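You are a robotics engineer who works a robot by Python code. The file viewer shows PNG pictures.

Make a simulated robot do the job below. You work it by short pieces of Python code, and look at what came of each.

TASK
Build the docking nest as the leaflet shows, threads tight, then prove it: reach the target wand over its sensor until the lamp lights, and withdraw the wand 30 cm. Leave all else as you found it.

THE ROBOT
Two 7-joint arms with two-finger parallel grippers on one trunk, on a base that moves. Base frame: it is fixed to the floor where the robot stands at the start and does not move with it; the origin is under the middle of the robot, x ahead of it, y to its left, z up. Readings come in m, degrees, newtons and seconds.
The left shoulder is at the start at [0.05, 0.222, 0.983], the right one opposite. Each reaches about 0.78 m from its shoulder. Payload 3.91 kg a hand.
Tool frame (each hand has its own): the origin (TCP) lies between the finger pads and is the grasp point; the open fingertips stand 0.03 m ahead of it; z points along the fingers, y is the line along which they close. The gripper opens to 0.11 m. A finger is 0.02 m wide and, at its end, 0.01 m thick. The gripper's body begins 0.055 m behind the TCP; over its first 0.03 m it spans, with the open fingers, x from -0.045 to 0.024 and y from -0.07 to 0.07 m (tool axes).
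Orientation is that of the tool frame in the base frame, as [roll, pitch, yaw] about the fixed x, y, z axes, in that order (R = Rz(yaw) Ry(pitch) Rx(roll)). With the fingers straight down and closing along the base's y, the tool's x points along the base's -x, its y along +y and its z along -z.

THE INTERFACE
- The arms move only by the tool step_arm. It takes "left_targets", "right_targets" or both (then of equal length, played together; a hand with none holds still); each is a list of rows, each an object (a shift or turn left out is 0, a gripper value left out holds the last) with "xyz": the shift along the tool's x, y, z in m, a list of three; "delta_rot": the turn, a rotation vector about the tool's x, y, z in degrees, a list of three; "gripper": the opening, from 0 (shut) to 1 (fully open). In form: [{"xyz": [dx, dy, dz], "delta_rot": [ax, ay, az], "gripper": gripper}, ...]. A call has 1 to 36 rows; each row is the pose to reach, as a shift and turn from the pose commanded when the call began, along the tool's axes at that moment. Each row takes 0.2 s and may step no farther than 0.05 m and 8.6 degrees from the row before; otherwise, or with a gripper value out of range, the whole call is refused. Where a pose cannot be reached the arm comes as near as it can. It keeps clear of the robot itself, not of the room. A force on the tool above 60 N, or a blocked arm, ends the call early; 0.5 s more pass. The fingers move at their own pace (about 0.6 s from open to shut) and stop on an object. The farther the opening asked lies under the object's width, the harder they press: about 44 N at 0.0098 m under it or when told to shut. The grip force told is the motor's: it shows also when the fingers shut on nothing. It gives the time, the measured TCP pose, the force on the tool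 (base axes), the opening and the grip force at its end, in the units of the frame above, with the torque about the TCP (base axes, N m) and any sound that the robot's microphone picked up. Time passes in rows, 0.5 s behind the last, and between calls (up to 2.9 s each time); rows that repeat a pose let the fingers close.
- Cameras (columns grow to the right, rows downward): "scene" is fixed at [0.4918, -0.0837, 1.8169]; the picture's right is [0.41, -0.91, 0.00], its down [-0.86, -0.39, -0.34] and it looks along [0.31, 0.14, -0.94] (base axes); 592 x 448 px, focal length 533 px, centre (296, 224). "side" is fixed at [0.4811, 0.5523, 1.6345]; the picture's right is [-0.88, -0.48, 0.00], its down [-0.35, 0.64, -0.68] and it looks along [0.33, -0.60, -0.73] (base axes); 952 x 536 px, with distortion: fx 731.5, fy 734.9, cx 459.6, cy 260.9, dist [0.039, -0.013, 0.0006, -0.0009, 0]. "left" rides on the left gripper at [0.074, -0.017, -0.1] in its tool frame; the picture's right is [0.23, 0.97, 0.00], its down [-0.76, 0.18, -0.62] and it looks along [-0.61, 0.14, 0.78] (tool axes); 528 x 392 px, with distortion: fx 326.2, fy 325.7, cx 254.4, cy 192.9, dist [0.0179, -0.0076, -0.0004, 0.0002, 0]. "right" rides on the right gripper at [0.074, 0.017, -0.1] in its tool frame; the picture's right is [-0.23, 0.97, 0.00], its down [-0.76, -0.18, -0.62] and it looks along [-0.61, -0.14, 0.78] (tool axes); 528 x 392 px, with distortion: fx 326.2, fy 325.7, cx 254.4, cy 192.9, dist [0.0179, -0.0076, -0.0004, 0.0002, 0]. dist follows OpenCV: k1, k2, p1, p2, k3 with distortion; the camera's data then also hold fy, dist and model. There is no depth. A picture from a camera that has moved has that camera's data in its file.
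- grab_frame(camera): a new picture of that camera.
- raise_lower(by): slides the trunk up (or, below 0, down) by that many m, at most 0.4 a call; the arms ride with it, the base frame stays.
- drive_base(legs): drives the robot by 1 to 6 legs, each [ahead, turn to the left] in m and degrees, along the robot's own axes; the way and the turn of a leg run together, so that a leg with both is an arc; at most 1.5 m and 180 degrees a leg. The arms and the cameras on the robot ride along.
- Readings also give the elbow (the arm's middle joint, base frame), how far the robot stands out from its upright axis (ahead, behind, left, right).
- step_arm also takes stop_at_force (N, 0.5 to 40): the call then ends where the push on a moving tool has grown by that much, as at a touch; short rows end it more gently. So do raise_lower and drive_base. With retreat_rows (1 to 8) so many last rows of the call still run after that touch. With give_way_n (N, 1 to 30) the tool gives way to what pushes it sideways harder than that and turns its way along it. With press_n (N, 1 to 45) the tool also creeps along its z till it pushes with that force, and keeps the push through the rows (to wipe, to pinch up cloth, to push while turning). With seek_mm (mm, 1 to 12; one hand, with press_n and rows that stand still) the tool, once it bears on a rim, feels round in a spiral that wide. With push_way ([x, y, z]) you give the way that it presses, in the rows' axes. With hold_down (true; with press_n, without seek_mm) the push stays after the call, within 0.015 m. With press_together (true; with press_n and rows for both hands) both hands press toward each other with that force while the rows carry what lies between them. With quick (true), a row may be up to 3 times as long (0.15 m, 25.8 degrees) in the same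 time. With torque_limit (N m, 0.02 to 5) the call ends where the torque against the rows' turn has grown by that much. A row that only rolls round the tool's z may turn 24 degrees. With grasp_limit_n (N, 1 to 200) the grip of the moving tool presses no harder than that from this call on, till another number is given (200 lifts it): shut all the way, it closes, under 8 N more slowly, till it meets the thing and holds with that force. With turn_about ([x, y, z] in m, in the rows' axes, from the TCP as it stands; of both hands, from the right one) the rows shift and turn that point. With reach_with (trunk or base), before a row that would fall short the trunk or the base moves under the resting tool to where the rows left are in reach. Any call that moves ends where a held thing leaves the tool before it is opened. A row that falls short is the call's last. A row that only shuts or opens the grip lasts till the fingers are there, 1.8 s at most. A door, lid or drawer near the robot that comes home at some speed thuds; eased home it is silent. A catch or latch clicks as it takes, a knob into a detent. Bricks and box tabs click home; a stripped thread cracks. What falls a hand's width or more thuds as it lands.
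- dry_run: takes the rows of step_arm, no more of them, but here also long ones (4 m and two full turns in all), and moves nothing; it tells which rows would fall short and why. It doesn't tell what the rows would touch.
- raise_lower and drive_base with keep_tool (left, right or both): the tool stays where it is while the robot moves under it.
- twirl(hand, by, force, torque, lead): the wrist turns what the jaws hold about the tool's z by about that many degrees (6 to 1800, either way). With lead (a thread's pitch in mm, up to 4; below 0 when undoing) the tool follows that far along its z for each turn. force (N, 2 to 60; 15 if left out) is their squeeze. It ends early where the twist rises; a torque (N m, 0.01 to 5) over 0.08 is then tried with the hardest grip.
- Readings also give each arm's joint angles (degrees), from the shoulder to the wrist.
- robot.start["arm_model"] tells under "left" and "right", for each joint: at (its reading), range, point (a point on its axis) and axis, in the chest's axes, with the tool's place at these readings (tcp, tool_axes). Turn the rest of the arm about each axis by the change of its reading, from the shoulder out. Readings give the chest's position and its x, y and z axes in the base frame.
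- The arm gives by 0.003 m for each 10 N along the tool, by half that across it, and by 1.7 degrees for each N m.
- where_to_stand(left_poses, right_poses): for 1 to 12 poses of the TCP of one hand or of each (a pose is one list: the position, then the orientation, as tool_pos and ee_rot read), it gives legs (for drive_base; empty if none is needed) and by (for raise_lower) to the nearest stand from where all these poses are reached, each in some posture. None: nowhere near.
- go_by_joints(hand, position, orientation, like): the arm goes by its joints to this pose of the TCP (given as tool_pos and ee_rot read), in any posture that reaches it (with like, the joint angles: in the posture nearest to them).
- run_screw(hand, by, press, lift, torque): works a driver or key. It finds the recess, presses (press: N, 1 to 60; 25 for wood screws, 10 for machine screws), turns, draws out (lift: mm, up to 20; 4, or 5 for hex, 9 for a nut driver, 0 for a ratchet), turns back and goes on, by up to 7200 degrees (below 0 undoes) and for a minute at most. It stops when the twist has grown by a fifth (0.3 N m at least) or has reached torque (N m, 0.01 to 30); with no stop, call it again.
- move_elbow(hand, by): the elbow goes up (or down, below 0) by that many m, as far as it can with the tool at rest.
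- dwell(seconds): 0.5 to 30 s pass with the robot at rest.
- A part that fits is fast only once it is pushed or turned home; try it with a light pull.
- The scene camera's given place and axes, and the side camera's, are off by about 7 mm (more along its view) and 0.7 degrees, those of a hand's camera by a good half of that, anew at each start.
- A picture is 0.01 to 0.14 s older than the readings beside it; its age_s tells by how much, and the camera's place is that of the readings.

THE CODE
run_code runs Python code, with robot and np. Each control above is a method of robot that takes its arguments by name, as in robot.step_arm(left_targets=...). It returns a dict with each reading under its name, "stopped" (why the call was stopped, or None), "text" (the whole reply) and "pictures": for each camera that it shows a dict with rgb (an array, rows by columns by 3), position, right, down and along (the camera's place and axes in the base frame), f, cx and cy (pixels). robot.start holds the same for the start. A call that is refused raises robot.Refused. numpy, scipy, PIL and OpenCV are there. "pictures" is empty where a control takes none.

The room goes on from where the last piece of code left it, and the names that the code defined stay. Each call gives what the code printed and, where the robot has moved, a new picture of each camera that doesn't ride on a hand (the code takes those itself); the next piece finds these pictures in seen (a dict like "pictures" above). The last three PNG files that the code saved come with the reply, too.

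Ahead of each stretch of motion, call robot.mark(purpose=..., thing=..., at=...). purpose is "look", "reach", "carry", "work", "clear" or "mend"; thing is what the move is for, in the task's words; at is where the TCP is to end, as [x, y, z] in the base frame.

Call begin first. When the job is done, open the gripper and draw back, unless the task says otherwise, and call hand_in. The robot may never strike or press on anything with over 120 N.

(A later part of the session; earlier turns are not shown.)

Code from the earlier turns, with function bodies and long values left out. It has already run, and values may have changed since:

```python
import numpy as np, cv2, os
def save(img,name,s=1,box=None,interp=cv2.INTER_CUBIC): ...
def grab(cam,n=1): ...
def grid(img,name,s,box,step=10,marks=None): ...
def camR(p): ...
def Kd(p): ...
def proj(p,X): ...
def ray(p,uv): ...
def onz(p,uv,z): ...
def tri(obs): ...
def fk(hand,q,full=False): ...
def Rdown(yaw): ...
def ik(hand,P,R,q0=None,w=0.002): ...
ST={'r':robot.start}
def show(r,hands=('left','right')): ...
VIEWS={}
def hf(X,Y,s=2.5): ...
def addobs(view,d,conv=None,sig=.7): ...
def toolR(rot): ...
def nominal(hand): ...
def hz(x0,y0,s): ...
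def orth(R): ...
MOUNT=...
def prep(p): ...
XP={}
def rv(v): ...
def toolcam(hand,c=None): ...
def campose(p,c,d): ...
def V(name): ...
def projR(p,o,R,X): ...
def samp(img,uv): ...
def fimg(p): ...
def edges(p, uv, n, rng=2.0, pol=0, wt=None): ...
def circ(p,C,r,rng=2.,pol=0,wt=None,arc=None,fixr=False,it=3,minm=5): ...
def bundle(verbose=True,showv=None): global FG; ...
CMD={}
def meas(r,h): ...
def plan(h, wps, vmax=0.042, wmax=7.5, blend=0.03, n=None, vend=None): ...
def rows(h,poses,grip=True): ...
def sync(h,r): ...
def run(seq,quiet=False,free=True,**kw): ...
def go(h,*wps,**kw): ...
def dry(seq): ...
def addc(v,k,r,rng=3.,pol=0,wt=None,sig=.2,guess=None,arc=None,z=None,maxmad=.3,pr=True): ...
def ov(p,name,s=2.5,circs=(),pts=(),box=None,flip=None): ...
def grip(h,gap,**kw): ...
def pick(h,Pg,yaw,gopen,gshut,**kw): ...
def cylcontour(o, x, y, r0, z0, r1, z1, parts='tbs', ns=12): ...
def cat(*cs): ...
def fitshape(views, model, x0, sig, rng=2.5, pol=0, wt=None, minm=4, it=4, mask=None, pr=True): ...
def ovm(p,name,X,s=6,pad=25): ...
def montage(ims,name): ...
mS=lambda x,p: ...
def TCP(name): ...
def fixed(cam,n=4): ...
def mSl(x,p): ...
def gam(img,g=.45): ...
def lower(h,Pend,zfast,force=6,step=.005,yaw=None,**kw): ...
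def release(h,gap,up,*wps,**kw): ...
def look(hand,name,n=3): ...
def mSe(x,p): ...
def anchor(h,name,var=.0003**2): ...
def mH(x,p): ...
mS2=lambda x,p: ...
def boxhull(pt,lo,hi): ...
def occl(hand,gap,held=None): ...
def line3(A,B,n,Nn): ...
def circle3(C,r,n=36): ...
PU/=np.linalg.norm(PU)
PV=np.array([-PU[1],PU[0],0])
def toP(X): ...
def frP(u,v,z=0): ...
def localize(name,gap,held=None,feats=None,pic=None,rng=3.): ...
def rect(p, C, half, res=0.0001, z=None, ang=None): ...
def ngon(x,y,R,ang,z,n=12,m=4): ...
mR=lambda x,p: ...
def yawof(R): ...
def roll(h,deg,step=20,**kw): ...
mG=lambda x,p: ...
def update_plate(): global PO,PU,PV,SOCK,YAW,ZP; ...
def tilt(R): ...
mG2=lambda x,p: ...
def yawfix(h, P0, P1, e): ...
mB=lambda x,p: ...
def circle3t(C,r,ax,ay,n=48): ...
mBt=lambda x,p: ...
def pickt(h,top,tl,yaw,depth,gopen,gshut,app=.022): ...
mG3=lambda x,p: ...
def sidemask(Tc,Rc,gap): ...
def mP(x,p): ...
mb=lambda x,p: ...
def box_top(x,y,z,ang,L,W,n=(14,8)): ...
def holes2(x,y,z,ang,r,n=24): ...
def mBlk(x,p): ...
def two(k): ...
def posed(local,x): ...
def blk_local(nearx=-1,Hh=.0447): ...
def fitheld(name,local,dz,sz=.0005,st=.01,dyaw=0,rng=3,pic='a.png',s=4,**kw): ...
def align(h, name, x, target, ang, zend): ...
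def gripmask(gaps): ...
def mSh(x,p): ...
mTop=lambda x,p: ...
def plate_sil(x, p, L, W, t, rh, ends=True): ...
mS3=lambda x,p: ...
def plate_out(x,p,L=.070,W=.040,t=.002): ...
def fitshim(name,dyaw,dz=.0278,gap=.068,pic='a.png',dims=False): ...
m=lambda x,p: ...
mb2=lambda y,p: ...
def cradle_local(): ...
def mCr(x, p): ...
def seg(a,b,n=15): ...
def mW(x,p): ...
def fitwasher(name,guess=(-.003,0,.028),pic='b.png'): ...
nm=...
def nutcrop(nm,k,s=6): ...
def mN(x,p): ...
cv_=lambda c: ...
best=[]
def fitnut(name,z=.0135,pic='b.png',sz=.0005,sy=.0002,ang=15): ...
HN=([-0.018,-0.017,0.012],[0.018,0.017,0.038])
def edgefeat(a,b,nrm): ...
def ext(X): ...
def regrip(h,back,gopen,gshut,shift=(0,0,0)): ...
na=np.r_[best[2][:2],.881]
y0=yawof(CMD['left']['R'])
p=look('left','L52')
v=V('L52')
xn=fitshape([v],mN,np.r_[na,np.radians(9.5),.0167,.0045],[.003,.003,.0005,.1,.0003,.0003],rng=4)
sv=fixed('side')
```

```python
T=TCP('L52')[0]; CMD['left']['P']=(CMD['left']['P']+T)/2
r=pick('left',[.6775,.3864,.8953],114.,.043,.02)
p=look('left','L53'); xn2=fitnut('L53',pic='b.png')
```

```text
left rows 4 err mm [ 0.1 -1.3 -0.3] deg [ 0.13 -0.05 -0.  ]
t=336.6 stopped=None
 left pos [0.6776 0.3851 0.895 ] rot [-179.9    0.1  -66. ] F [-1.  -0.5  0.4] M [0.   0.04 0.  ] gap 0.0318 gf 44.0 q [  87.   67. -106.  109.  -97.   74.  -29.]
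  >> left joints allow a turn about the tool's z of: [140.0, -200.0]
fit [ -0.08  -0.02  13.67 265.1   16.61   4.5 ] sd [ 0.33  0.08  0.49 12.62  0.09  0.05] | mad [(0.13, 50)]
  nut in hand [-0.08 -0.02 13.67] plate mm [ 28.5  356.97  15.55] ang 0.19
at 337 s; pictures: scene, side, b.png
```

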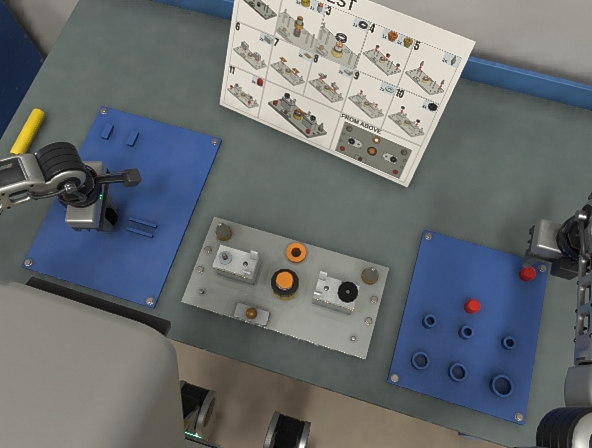

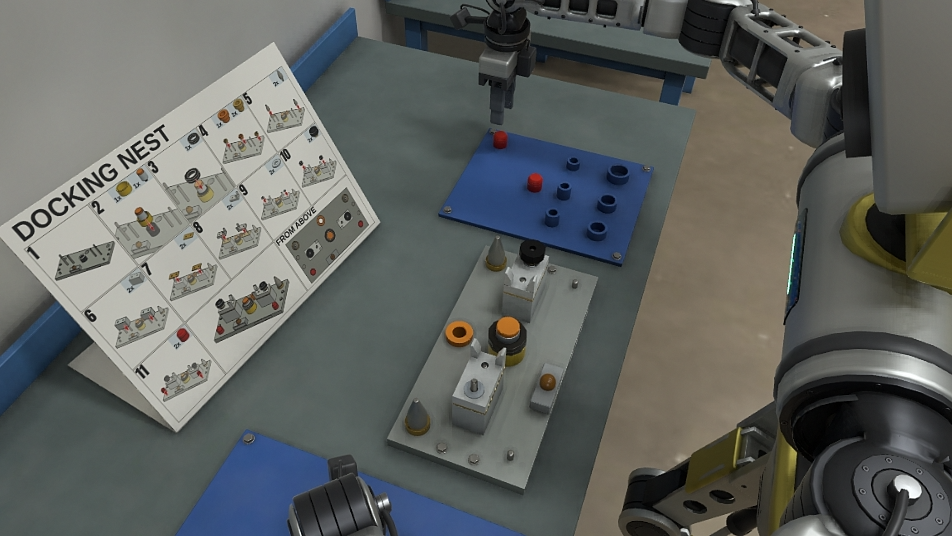

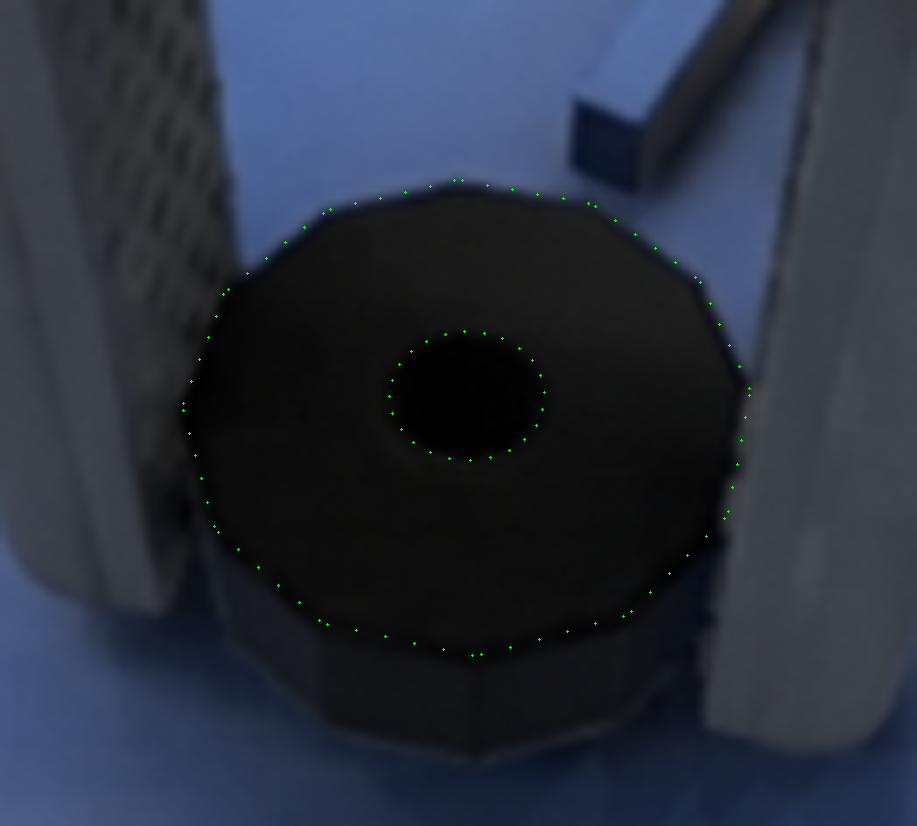

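```python
tgt=frP(.0047,.108); P0=CMD['left']['P'].copy()
robot.mark(purpose='carry',thing='knurled nut',at=[float(tgt[0]),float(tgt[1]),.972])
r=go('left',(P0+[0,0,.035],122),([.68,.29,.99],190),([tgt[0],tgt[1]+.03,1.003],252),([tgt[0],tgt[1],.988],268),vmax=.038)
p=look('left','L54'); localize('L54',.032,HN,feats=['eF','eN','eR2','eL2','sens','grom'],pic='a.png'); xn2=fitnut('L54',pic=None); v=V('L54')
X=np.vstack([circle3(XP['sLI'],.0024,16)[0],circle3(frP(.0047,.108,.064),.012,40)[0],circle3(frP(.0047,.108,.064),.004,20)[0],circle3(XP['gL'],.003,16)[0]])
ovm(v,'b.png',X,6,pad=10)
```

```text
left rows 23 err mm [ 0.8 -1.7 -0.2] deg [-0.31 -0.29  0.2 ]
t=341.6 stopped=None
 left pos [0.6857 0.1336 0.9878] rot [179.7   0.3  88.2] F [-0.6  0.2 -0.9] M [0.   0.01 0.  ] gap 0.0318 gf 44.0 q [ 97.  28. -98. 112. -86.  83. 164.]
  >> left joints allow a turn about the tool's z of: [330.0, -10.0]
L54 TCP [0.686  0.1354 0.9874] plate mm [  5.74 107.93 121.57] rpy [  0.06  -0.45 -99.03] d [-0.48  1.31 -1.21] sd [0.2  0.44 0.25] cmd-act [-0.75 -0.7   0.48]
    {'eF': (21, 0.03, 0.08), 'sens': (26, -0.59, 0.61), 'eN': (15, 0.1, 0.12)}
fit [  0.    -0.13  13.78 253.5   16.7    4.44] sd [ 0.37  0.09  0.56 15.5   0.1   0.05] | mad [(0.18, 50)]
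  nut in hand [ 0.   -0.13 13.78] plate mm [  5.68 107.88 107.79] ang -0.48
at 342 s; pictures: scene, side, a.png, b.png
```

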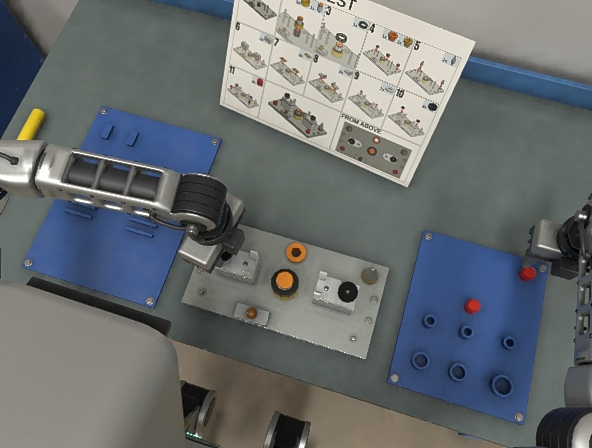

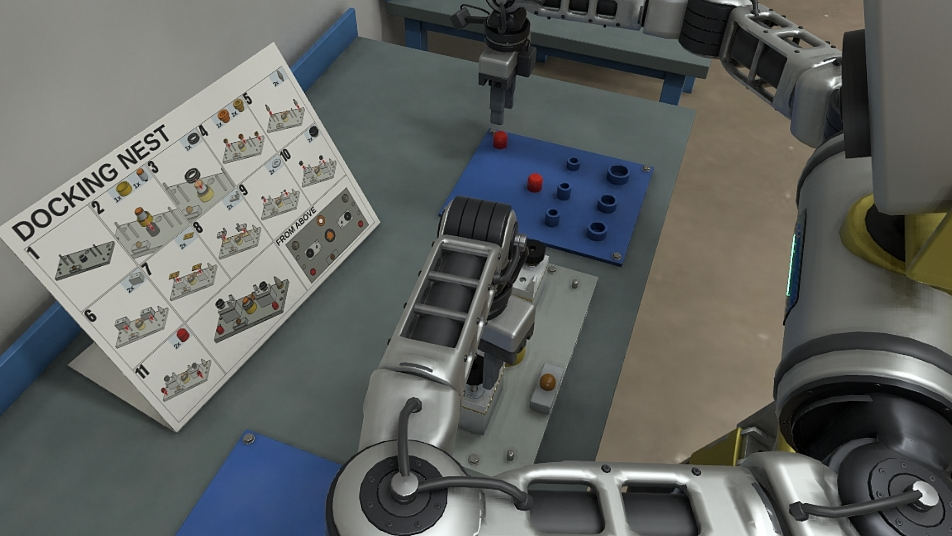

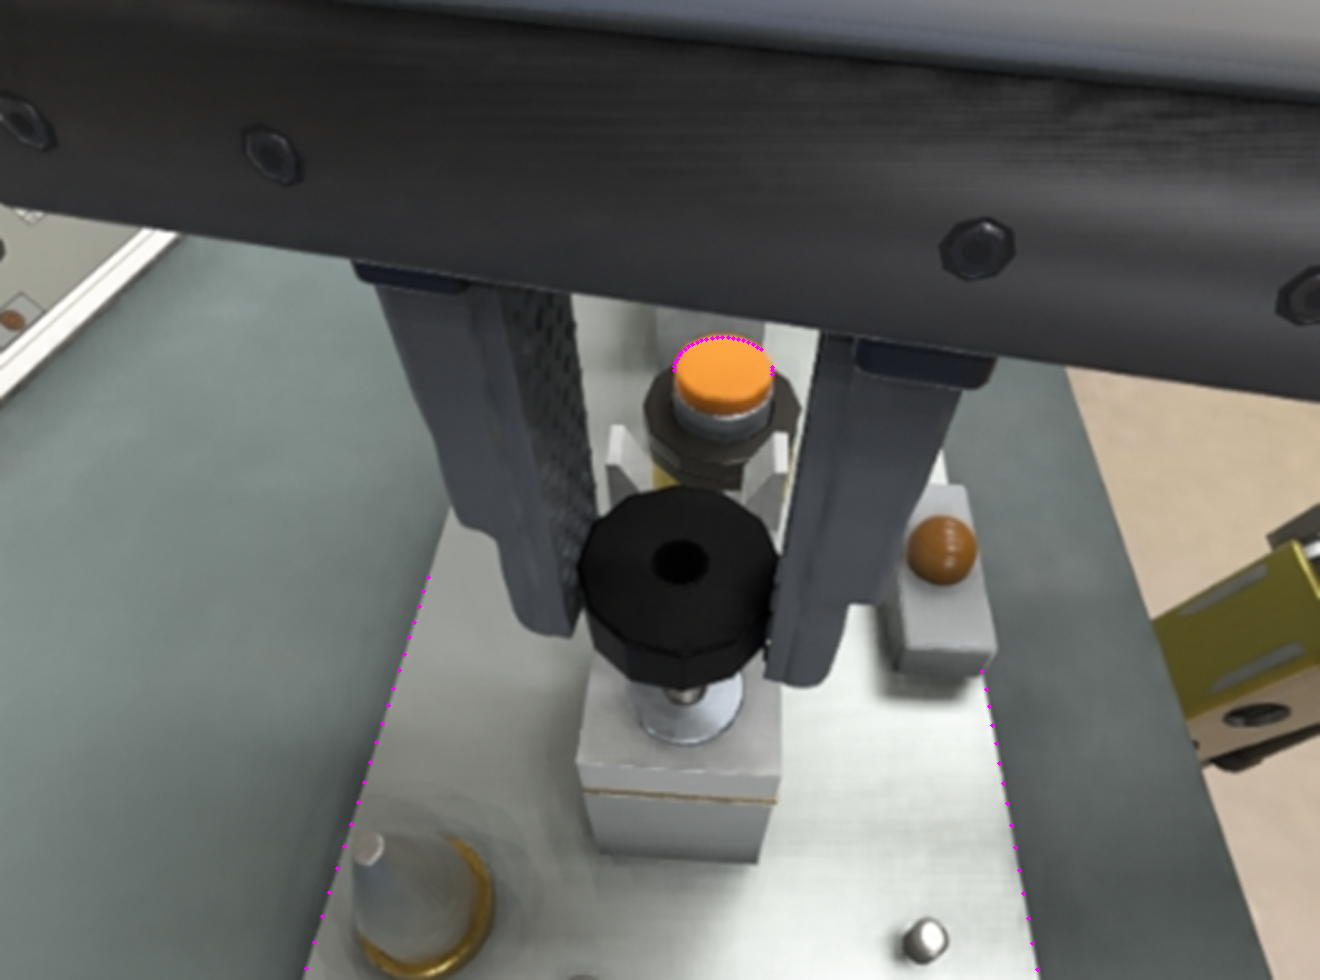

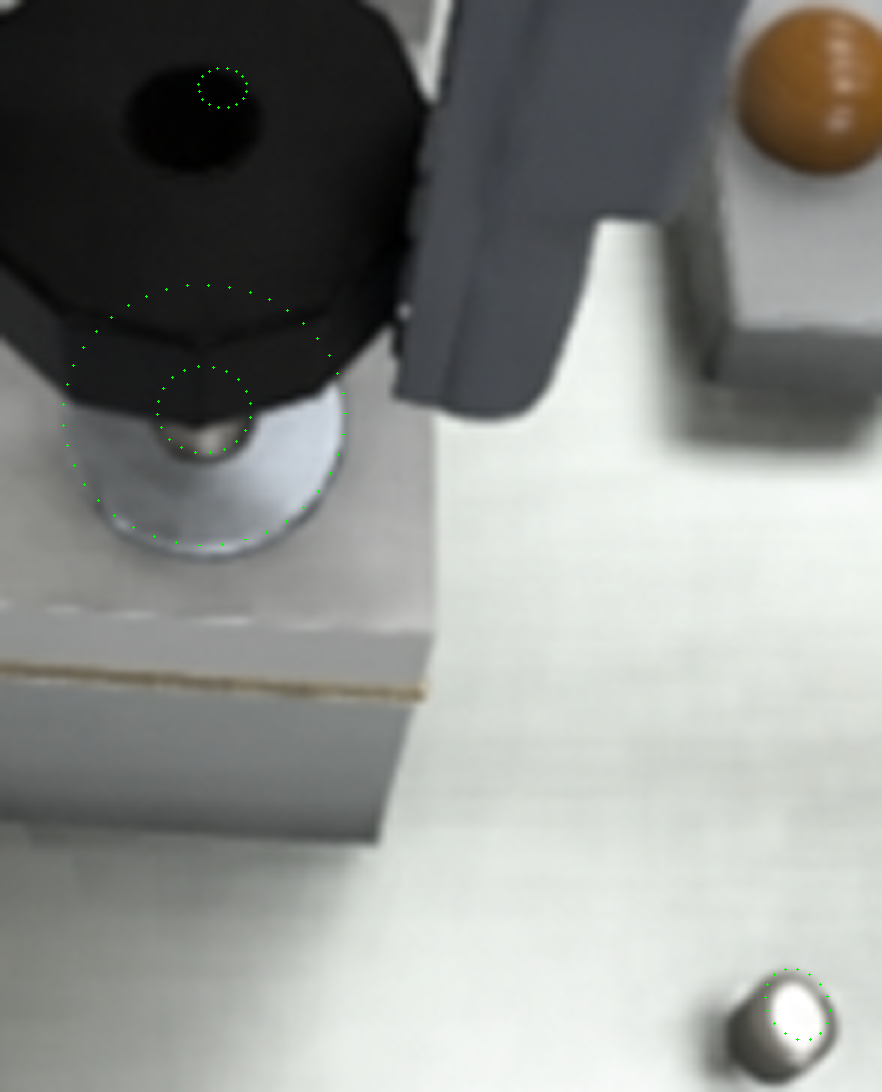

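```python
tg=CMD['left']['P'].copy()-.0006*PU+.0011*PV; tg[2]=.966
r=lower('left',tg,1.1,force=4.5,step=.003,yaw=268)
p=look('left','L55'); localize('L55',.032,HN,feats=['eF','eN','eR2','eL2','sens','grom']); xn2=fitnut('L55',pic=None); v=V('L55')
ovm(v,'a.png',X,6,pad=10)
```

```text
left rows 8 err mm [0.6 0.5 5.8] deg [0.  0.  0.1]
t=343.8 stopped=stopped in row 8 (left hand): the force on the tool changed by as much as was asked; the commanded pose now lies on the row's line, as far along as the tool got
 left pos [0.6851 0.1362 0.9718] rot [-180.     0.    88.1] F [-0.5  0.2  0.5] M [-0.08  0.02  0.  ] gap 0.0318 gf 43.6 q [  96.   28. -100.  112.  -88.   82.  164.]
  >> left joints allow a turn about the tool's z of: [330.0, -10.0] | stopped in row 8 (left hand): the force on the tool changed by as much as was asked; the commanded pose now lies on the row's line, as far along as the tool got
L55 TCP [0.685  0.1358 0.9717] plate mm [  4.79 108.46 105.78] rpy [  0.02  -0.03 -99.18] d [-0.4  -0.05 -0.7 ] sd [0.21 0.6  0.25] cmd-act [-0.47 -0.09  0.14]
    {'eF': (20, -0.1, 0.1), 'eN': (15, -0.08, 0.08)}
fit [  0.02  -0.14  13.8  262.06  16.69   4.44] sd [ 0.38  0.09  0.57 12.89  0.1   0.05] | mad [(0.13, 48)]
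  nut in hand [ 0.02 -0.14 13.8 ] plate mm [  4.66 108.5   91.98] ang 0.01
at 344 s; pictures: scene, side, a.png
```

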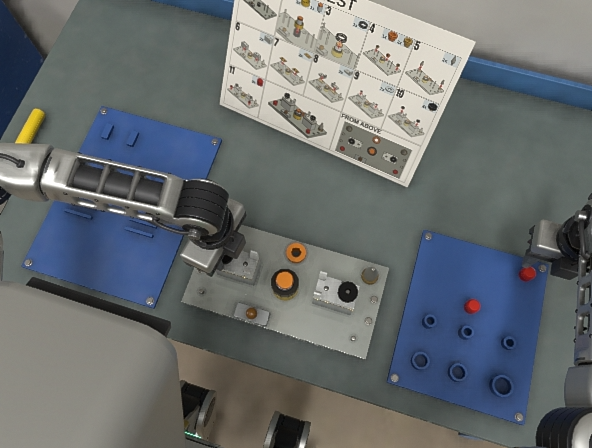

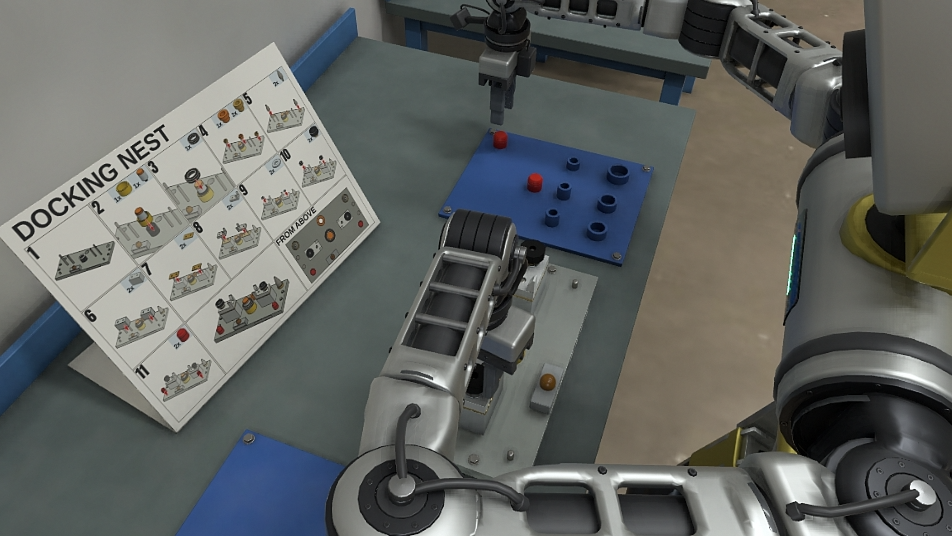

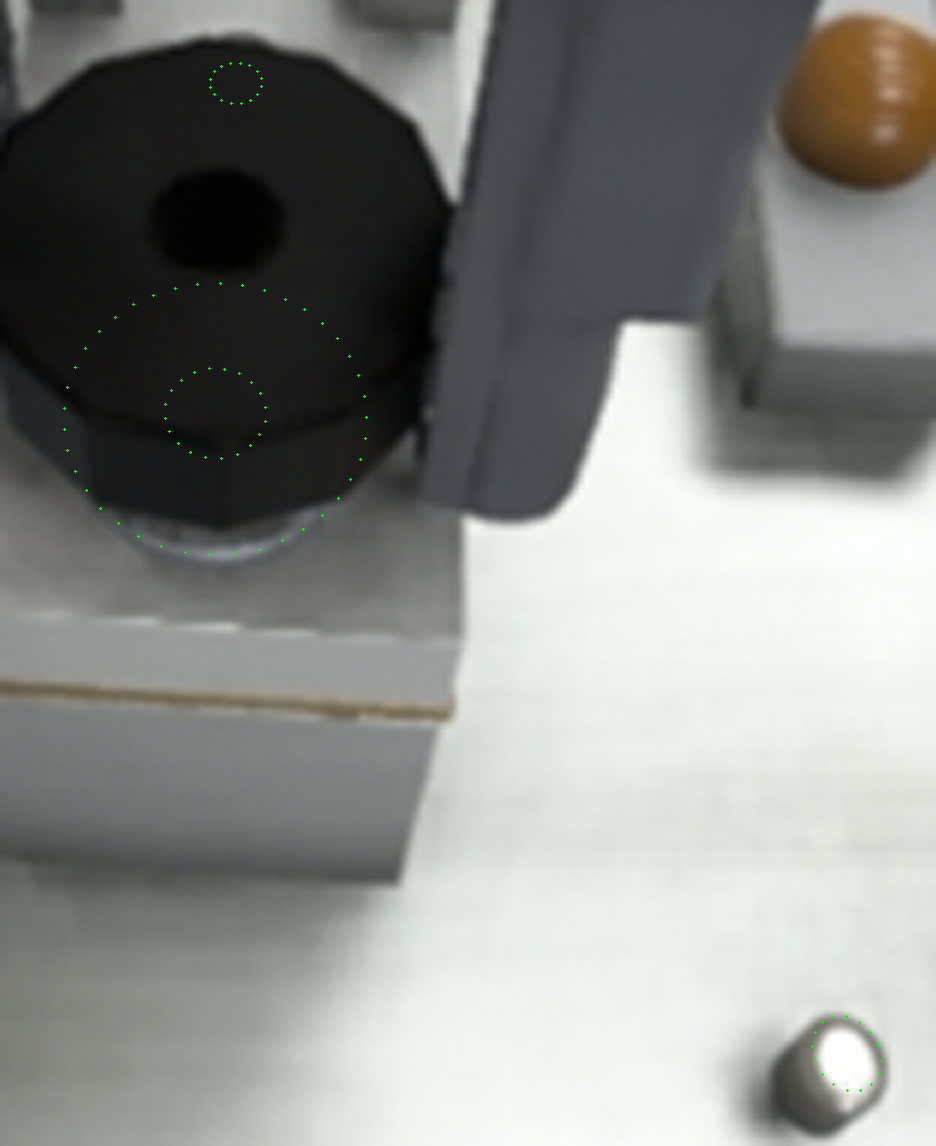

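```python
P1=CMD['left']['P'].copy()
robot.mark(purpose='work',thing='knurled nut',at=[float(P1[0]),float(P1[1]),float(P1[2]-.007)])
FE=['eF','eN','eR2','eL2','sens','grom']; k=56; ang=0; tot=0
for s in range(4):
    if s:
        T,Rr=TCP(nm); back=330-ang if 330-ang<=q7room else 300-ang
        r=regrip('left',back,.041,.02,shift=Rr@np.array([.5*xn2[0],0,0])+[0,0,.0012])
    deg=min(332,r['left_joint angles'][6]+164)
    r=roll('left',deg,step=20,press_n=4,torque_limit=.4); tot+=deg
    nm='L%d'%k; k+=1; p=look('left',nm); localize(nm,.032,HN,feats=FE); xn2=fitnut(nm,pic=None); ang=np.degrees(xn2[3])%30-15
    q7room=168-r['left_joint angles'][6]+1
    if r['stopped']: break
print(tot,nm); save(p['rgb'][::-1,::-1].copy(),'a.png',2)
```

```text
t=347.6 stopped=None
 left pos [0.6855 0.1347 0.9696] rot [180.    0.  119.7] F [ 0.2 -0.3  3. ] M [0.01 0.   0.03] gap 0.0318 gf 44.2 q [  91.   28.  -94.  112.  -91.   86. -164.]
  >> left joints allow a turn about the tool's z of: [0.0, -330.0]
L56 TCP [0.6852 0.1353 0.9702] plate mm [  4.98 107.96 104.27] rpy [ -0.02   0.01 -67.36] d [-0.04  0.28 -0.35] sd [0.2  0.15 0.24] cmd-act [ 0.3  -0.6  -0.55]
    {'eF': (19, 0.1, 0.2), 'grom': (44, 0.25, 0.56), 'eN': (25, 0.08, 0.14), 'eL2': (39, -0.05, 0.05)}
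fit [  0.02  -0.06  13.74 267.66  16.62   4.27] sd [ 0.35  0.09  0.53 12.06  0.09  0.05] | mad [(0.09, 47)]
  nut in hand [ 0.02 -0.06 13.74] plate mm [  4.91 107.96  90.54] ang 0.34
t=352.1 stopped=None
 left pos [0.6856 0.1358 0.971 ] rot [179.8   0.   89.4] F [ 1.1  0.3 -0.3] M [0.01 0.01 0.03] gap 0.0318 gf 43.5 q [ 88.  29. -92. 112. -93.  88. 166.]
t=355.9 stopped=None
 left pos [0.6852 0.1352 0.9698] rot [180.   -0.1 119.9] F [-1.8  1.1  2.1] M [0.06 0.   0.03] gap 0.0318 gf 43.9 q [  89.   28.  -94.  112.  -93.   87. -164.]
  >> left joints allow a turn about the tool's z of: [0.0, -340.0]
L57 TCP [0.6847 0.136  0.9688] plate mm [  4.59 108.69 102.91] rpy [  0.07   0.07 -67.3 ] d [-0.23  0.38 -0.83] sd [0.19 0.15 0.23] cmd-act [ 0.48 -0.77  1.01]
    {'eF': (20, 0.02, 0.06), 'grom': (46, 0.14, 0.54), 'eN': (25, 0.07, 0.07), 'eL2': (41, -0.07, 0.08)}
fit [ -0.71  -0.08  13.65 260.7   16.8    4.42] sd [ 0.32  0.08  0.47 11.95  0.09  0.05] | mad [(0.08, 47)]
  nut in hand [-0.71 -0.08 13.65] plate mm [  4.78 108.02  89.27] ang -0.06
t=360.4 stopped=None
 left pos [0.685  0.1356 0.9695] rot [179.7   0.1  90. ] F [-0.6  0.  -0.3] M [ 0.02 -0.03  0.04] gap 0.0318 gf 43.9 q [ 84.  29. -87. 112. -95.  92. 166.]
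t=364.3 stopped=None
 left pos [0.6845 0.1359 0.9679] rot [179.9   0.  119.9] F [-2.1 -0.6  3.6] M [0.01 0.   0.03] gap 0.0318 gf 44.2 q [  87.   28.  -91.  112.  -93.   89. -164.]
  >> left joints allow a turn about the tool's z of: [0.0, -340.0]
L58 TCP [0.6849 0.1358 0.9671] plate mm [  4.77 108.46 101.26] rpy [  0.12  -0.06 -67.23] d [ 0.31 -0.72 -0.95] sd [0.2  0.15 0.24] cmd-act [-0.42  0.13  0.76]
    {'eF': (18, 0.03, 0.06), 'grom': (43, 0.15, 0.55), 'eN': (25, 0.01, 0.19), 'eL2': (40, -0.09, 0.09)}
fit [ -0.4   -0.02  13.56 264.89  16.84   4.47] sd [ 0.3   0.08  0.45 12.29  0.08  0.05] | mad [(0.09, 47)]
  nut in hand [-0.4  -0.02 13.56] plate mm [  4.93 108.1   87.7 ] ang 0.18
t=368.8 stopped=None
 left pos [0.6849 0.1357 0.9679] rot [179.9   0.   89.9] F [ 0.3 -0.5 -0.1] M [-0.02 -0.02  0.04] gap 0.0318 gf 43.9 q [ 79.  28. -82. 112. -98.  96. 165.]
t=372.6 stopped=None
 left pos [0.6848 0.1362 0.9662] rot [179.9   0.  120.7] F [-1.3 -0.3  4.2] M [0.05 0.01 0.02] gap 0.0318 gf 44.1 q [  86.   28.  -90.  112.  -94.   89. -163.]
  >> left joints allow a turn about the tool's z of: [0.0, -340.0]
L59 TCP [0.685  0.1354 0.966 ] plate mm [  4.82 108.07 100.09] rpy [  0.12  -0.08 -66.49] d [ 0.45 -0.8  -0.51] sd [0.19 0.15 0.24] cmd-act [-0.23  0.81  0.23]
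    {'eF': (18, 0.07, 0.09), 'grom': (45, 0.18, 0.6), 'eN': (25, 0.07, 0.18), 'eL2': (41, -0.11, 0.11)}
fit [ -0.25  -0.05  13.62 268.27  16.8    4.43] sd [ 0.31  0.08  0.46 12.35  0.08  0.04] | mad [(0.08, 47)]
  nut in hand [-0.25 -0.05 13.62] plate mm [  4.91 107.83  86.47] ang 0.37
1316.8999999999999 L59
at 373 s; pictures: scene, side, a.png
```

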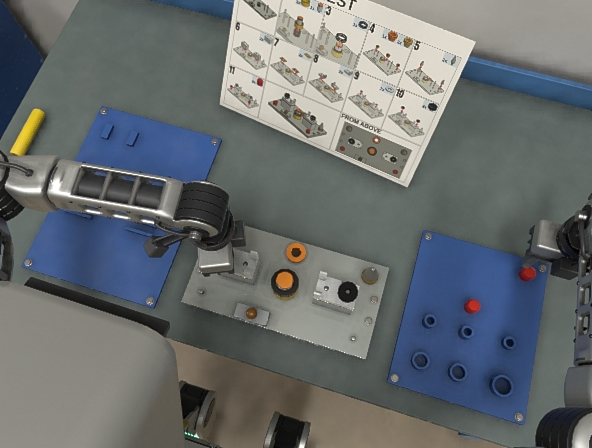

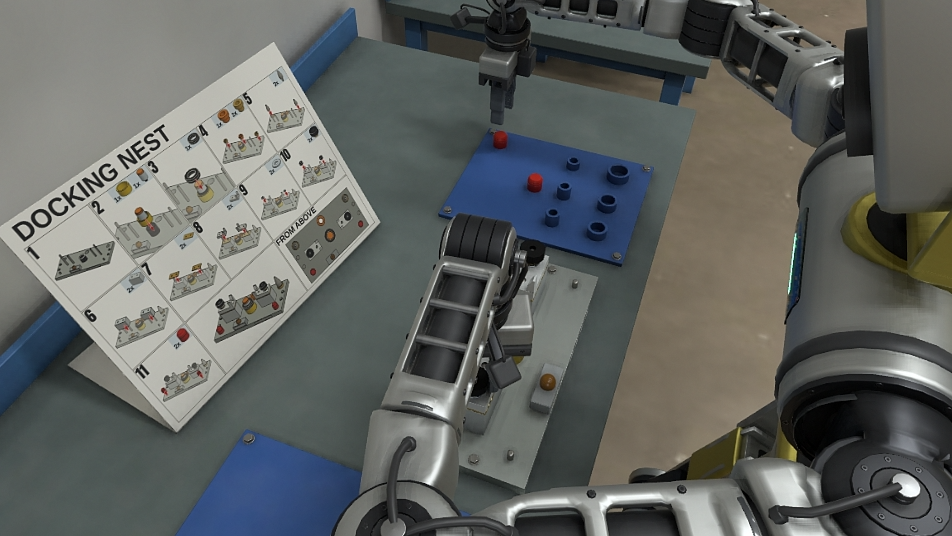

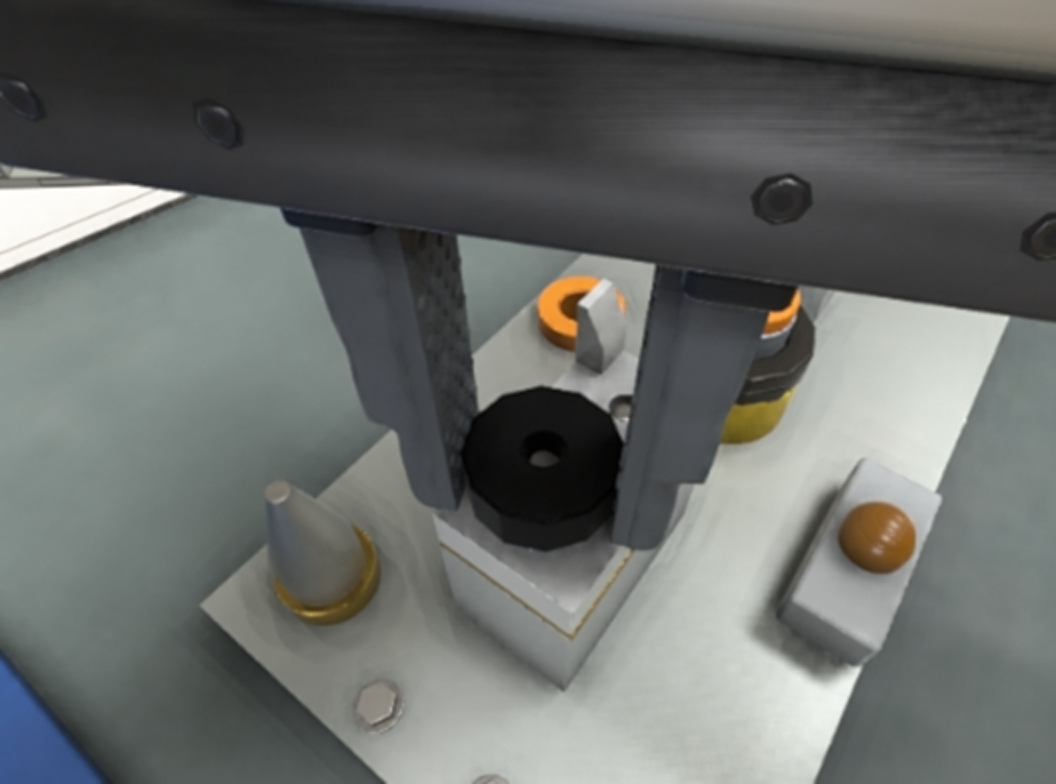

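```python
T,Rr=TCP(nm)
r=regrip('left',330-ang,.041,.02,shift=Rr@np.array([.5*xn2[0],0,0])+[0,0,.0012])
angs=list(np.arange(20,141,20.))+list(np.arange(148,325,8.))
r=robot.step_arm(left_targets=[dict(xyz=[0,0,0],delta_rot=[0,0,float(a)]) for a in angs],press_n=4,torque_limit=.45); ST['r']=r; sync('left',r); show(r,['left'])
p=look('left','L60'); localize('L60',.032,HN,feats=FE); xn2=fitnut('L60',pic=None); print(r['left_elbow'] if 'left_elbow' in r else [k for k in r]); save(p['rgb'][::-1,::-1].copy(),'a.png',2)
```

```text
t=377.4 stopped=None
 left pos [0.6853 0.1364 0.9659] rot [179.8  -0.1  90.3] F [-0.6  0.4  1. ] M [0.01 0.01 0.01] gap 0.0318 gf 44.0 q [  75.   28.  -78.  112. -101.   99.  165.]
t=383.5 stopped=stopped in row 19 (left hand): the torque grew by the amount asked; the commanded pose is now the measured one
 left pos [0.6844 0.1341 0.9657] rot [ 179.7   -0.1 -138.6] F [ 0.3 -0.9  0.4] M [ 0.    0.01 -0.3 ] gap 0.0318 gf 43.7 q [ 82.  28. -87. 112. -96.  92. -63.]
L60 TCP [0.6848 0.1349 0.9646] plate mm [  4.57 107.59  98.74] rpy [ 0.16  0.1  34.17] d [ 0.29  0.18 -1.23] sd [0.19 0.19 0.2 ] cmd-act [-0.44 -0.78  1.08]
    {'eF': (17, 0.18, 0.18), 'grom': (32, 0.5, 0.71), 'eN': (7, -0.17, 0.17), 'eL2': (43, -0.06, 0.06)}
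fit [ -1.04   0.19  13.35 247.88  16.86   4.54] sd [ 0.33  0.09  0.48 12.25  0.09  0.05] | mad [(0.11, 46)]
  nut in hand [-1.04  0.19 13.35] plate mm [  5.3  108.37  85.39] ang -0.8
[0.5958, 0.4105, 1.1476]
at 383 s; pictures: scene, side, a.png
```

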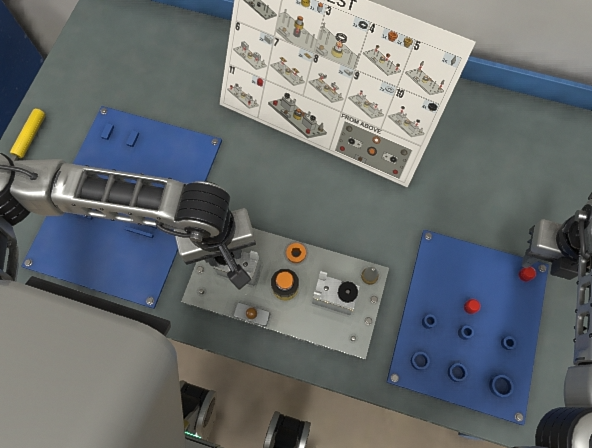

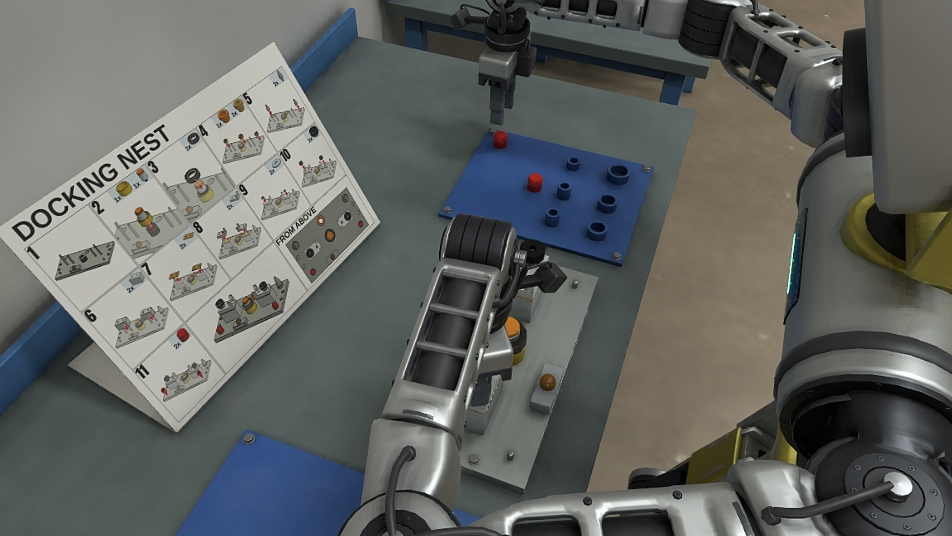

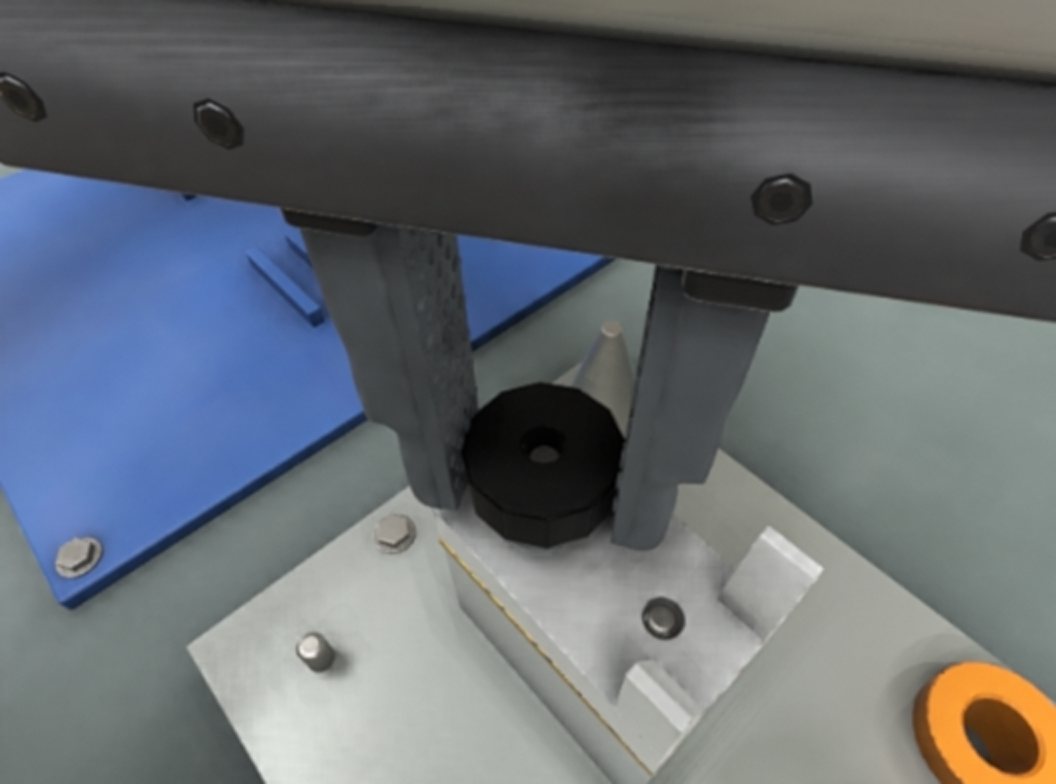

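```python
r=roll('left',30,step=2,torque_limit=1.1)
p=look('left','L61'); localize('L61',.032,HN,feats=FE); xn2=fitnut('L61',pic='a.png')
```

```text
t=388.3 stopped=None
 left pos [0.6845 0.1346 0.9657] rot [-180.     0.2 -167.4] F [-0.5  1.  -0.1] M [0.02 0.   0.25] gap 0.0322 gf 44.4 q [ 83.  28. -88. 112. -96.  92. -91.]
  >> left joints allow a turn about the tool's z of: [80.0, -270.0]
L61 TCP [0.6851 0.1355 0.9642] plate mm [  4.91 108.14  98.33] rpy [-0.02 -0.18  5.39] d [ 0.59  0.56 -0.87] sd [0.23 0.17 0.19] cmd-act [-0.61 -0.87  1.49]
    {'eF': (14, 0.43, 0.5), 'sens': (10, 0.03, 0.38), 'grom': (66, 0.27, 0.38), 'eL2': (52, -0.06, 0.09)}
fit [ -0.74   0.1   13.46 354.93  16.8    4.54] sd [ 0.31  0.08  0.45 13.49  0.08  0.04] | mad [(0.1, 45)]
  nut in hand [-0.74  0.1  13.46] plate mm [  5.68 108.3   84.87] ang 5.34
at 388 s; pictures: scene, side, a.png
```

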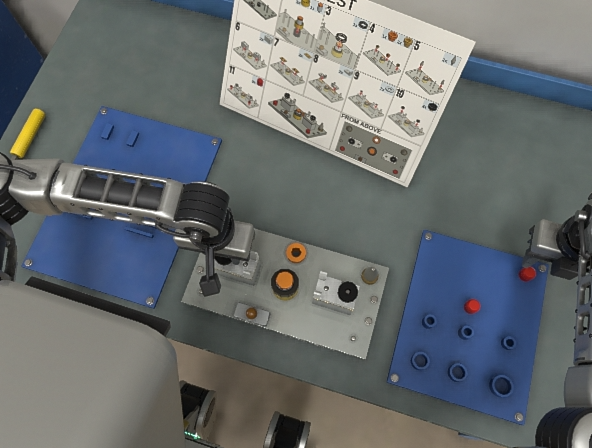

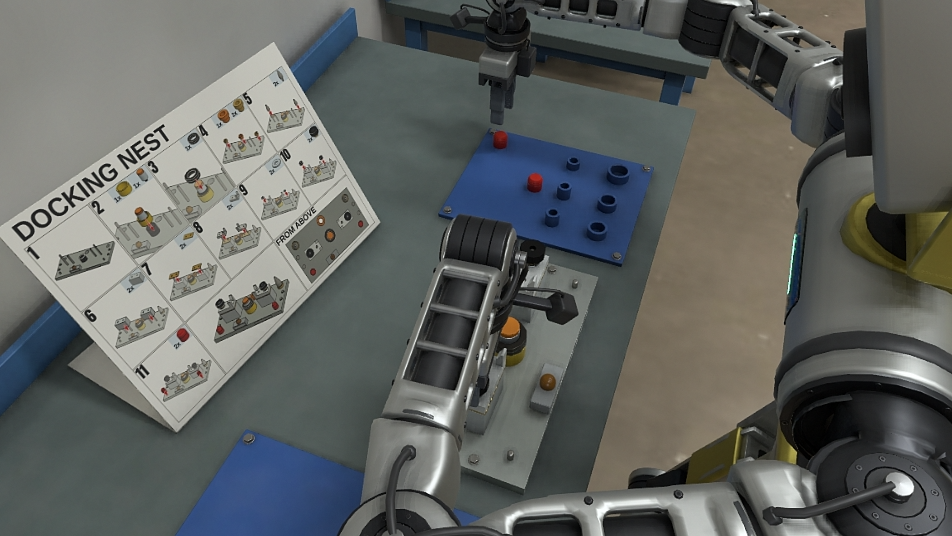

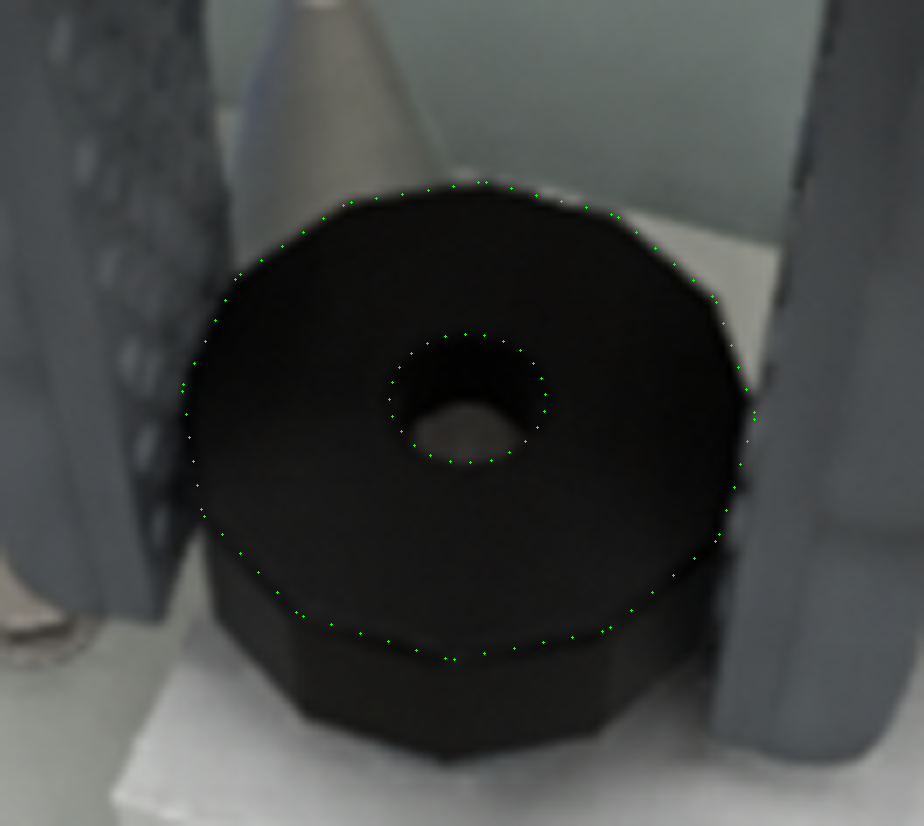

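```python
Wp={'flag':np.array([.58,.61,.858]),'h0':np.array([.707,.628,.863]),'h1':np.array([.809,.64,.863])}
for nm in VIEWS:
    v=V(nm); s=''; H,W=v['rgb'].shape[:2]
    for k,X in Wp.items():
        uv=proj(v,X)[0]; d=X-v['position']
        if -10<uv[0]<W+10 and -10<uv[1]<(290 if v['hand'] in MOUNT else H) and d@v['along']>.6*np.linalg.norm(d): s+=' %s %s d=%.3f'%(k,np.round(uv),np.linalg.norm(d))
    if s: print(nm,s)
```

```text
L0  flag [498.  95.] d=0.682 h0 [453. 162.] d=0.712 h1 [423. 203.] d=0.753
L1  h0 [487. 116.] d=0.686 h1 [451. 166.] d=0.715
S0  h0 [ 13. 159.] d=1.203 h1 [ 37. 116.] d=1.231
L2  flag [195. 227.] d=0.343 h0 [ 59. 202.] d=0.359
L3  flag [194. 228.] d=0.343 h0 [ 58. 203.] d=0.359
L4  h0 [  6. 281.] d=0.309
L15  h0 [139. 286.] d=0.298 h1 [  4. 267.] d=0.328
L25  h1 [474. 208.] d=0.284
L26  h1 [503. 269.] d=0.256
L29  flag [ -4. 262.] d=0.285
at 388 s; pictures: none, as the robot has not moved
```

```python
ov(V('L2'),'a.png',4,box=(250,80,528,280)); ov(V('L15'),'b.png',4,box=(250,40,528,240))
a=ov(V('L0'),None,5,box=(0,170,130,330)); sc=fixed('scene'); b=ov(sc,None,6,box=(0,95,70,230)); c=ov(V('L29'),None,6,box=(470,130,528,215)); montage([a,b,c],'c.png')
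```

```text
at 388 s; pictures: a.png, b.png, c.png
```

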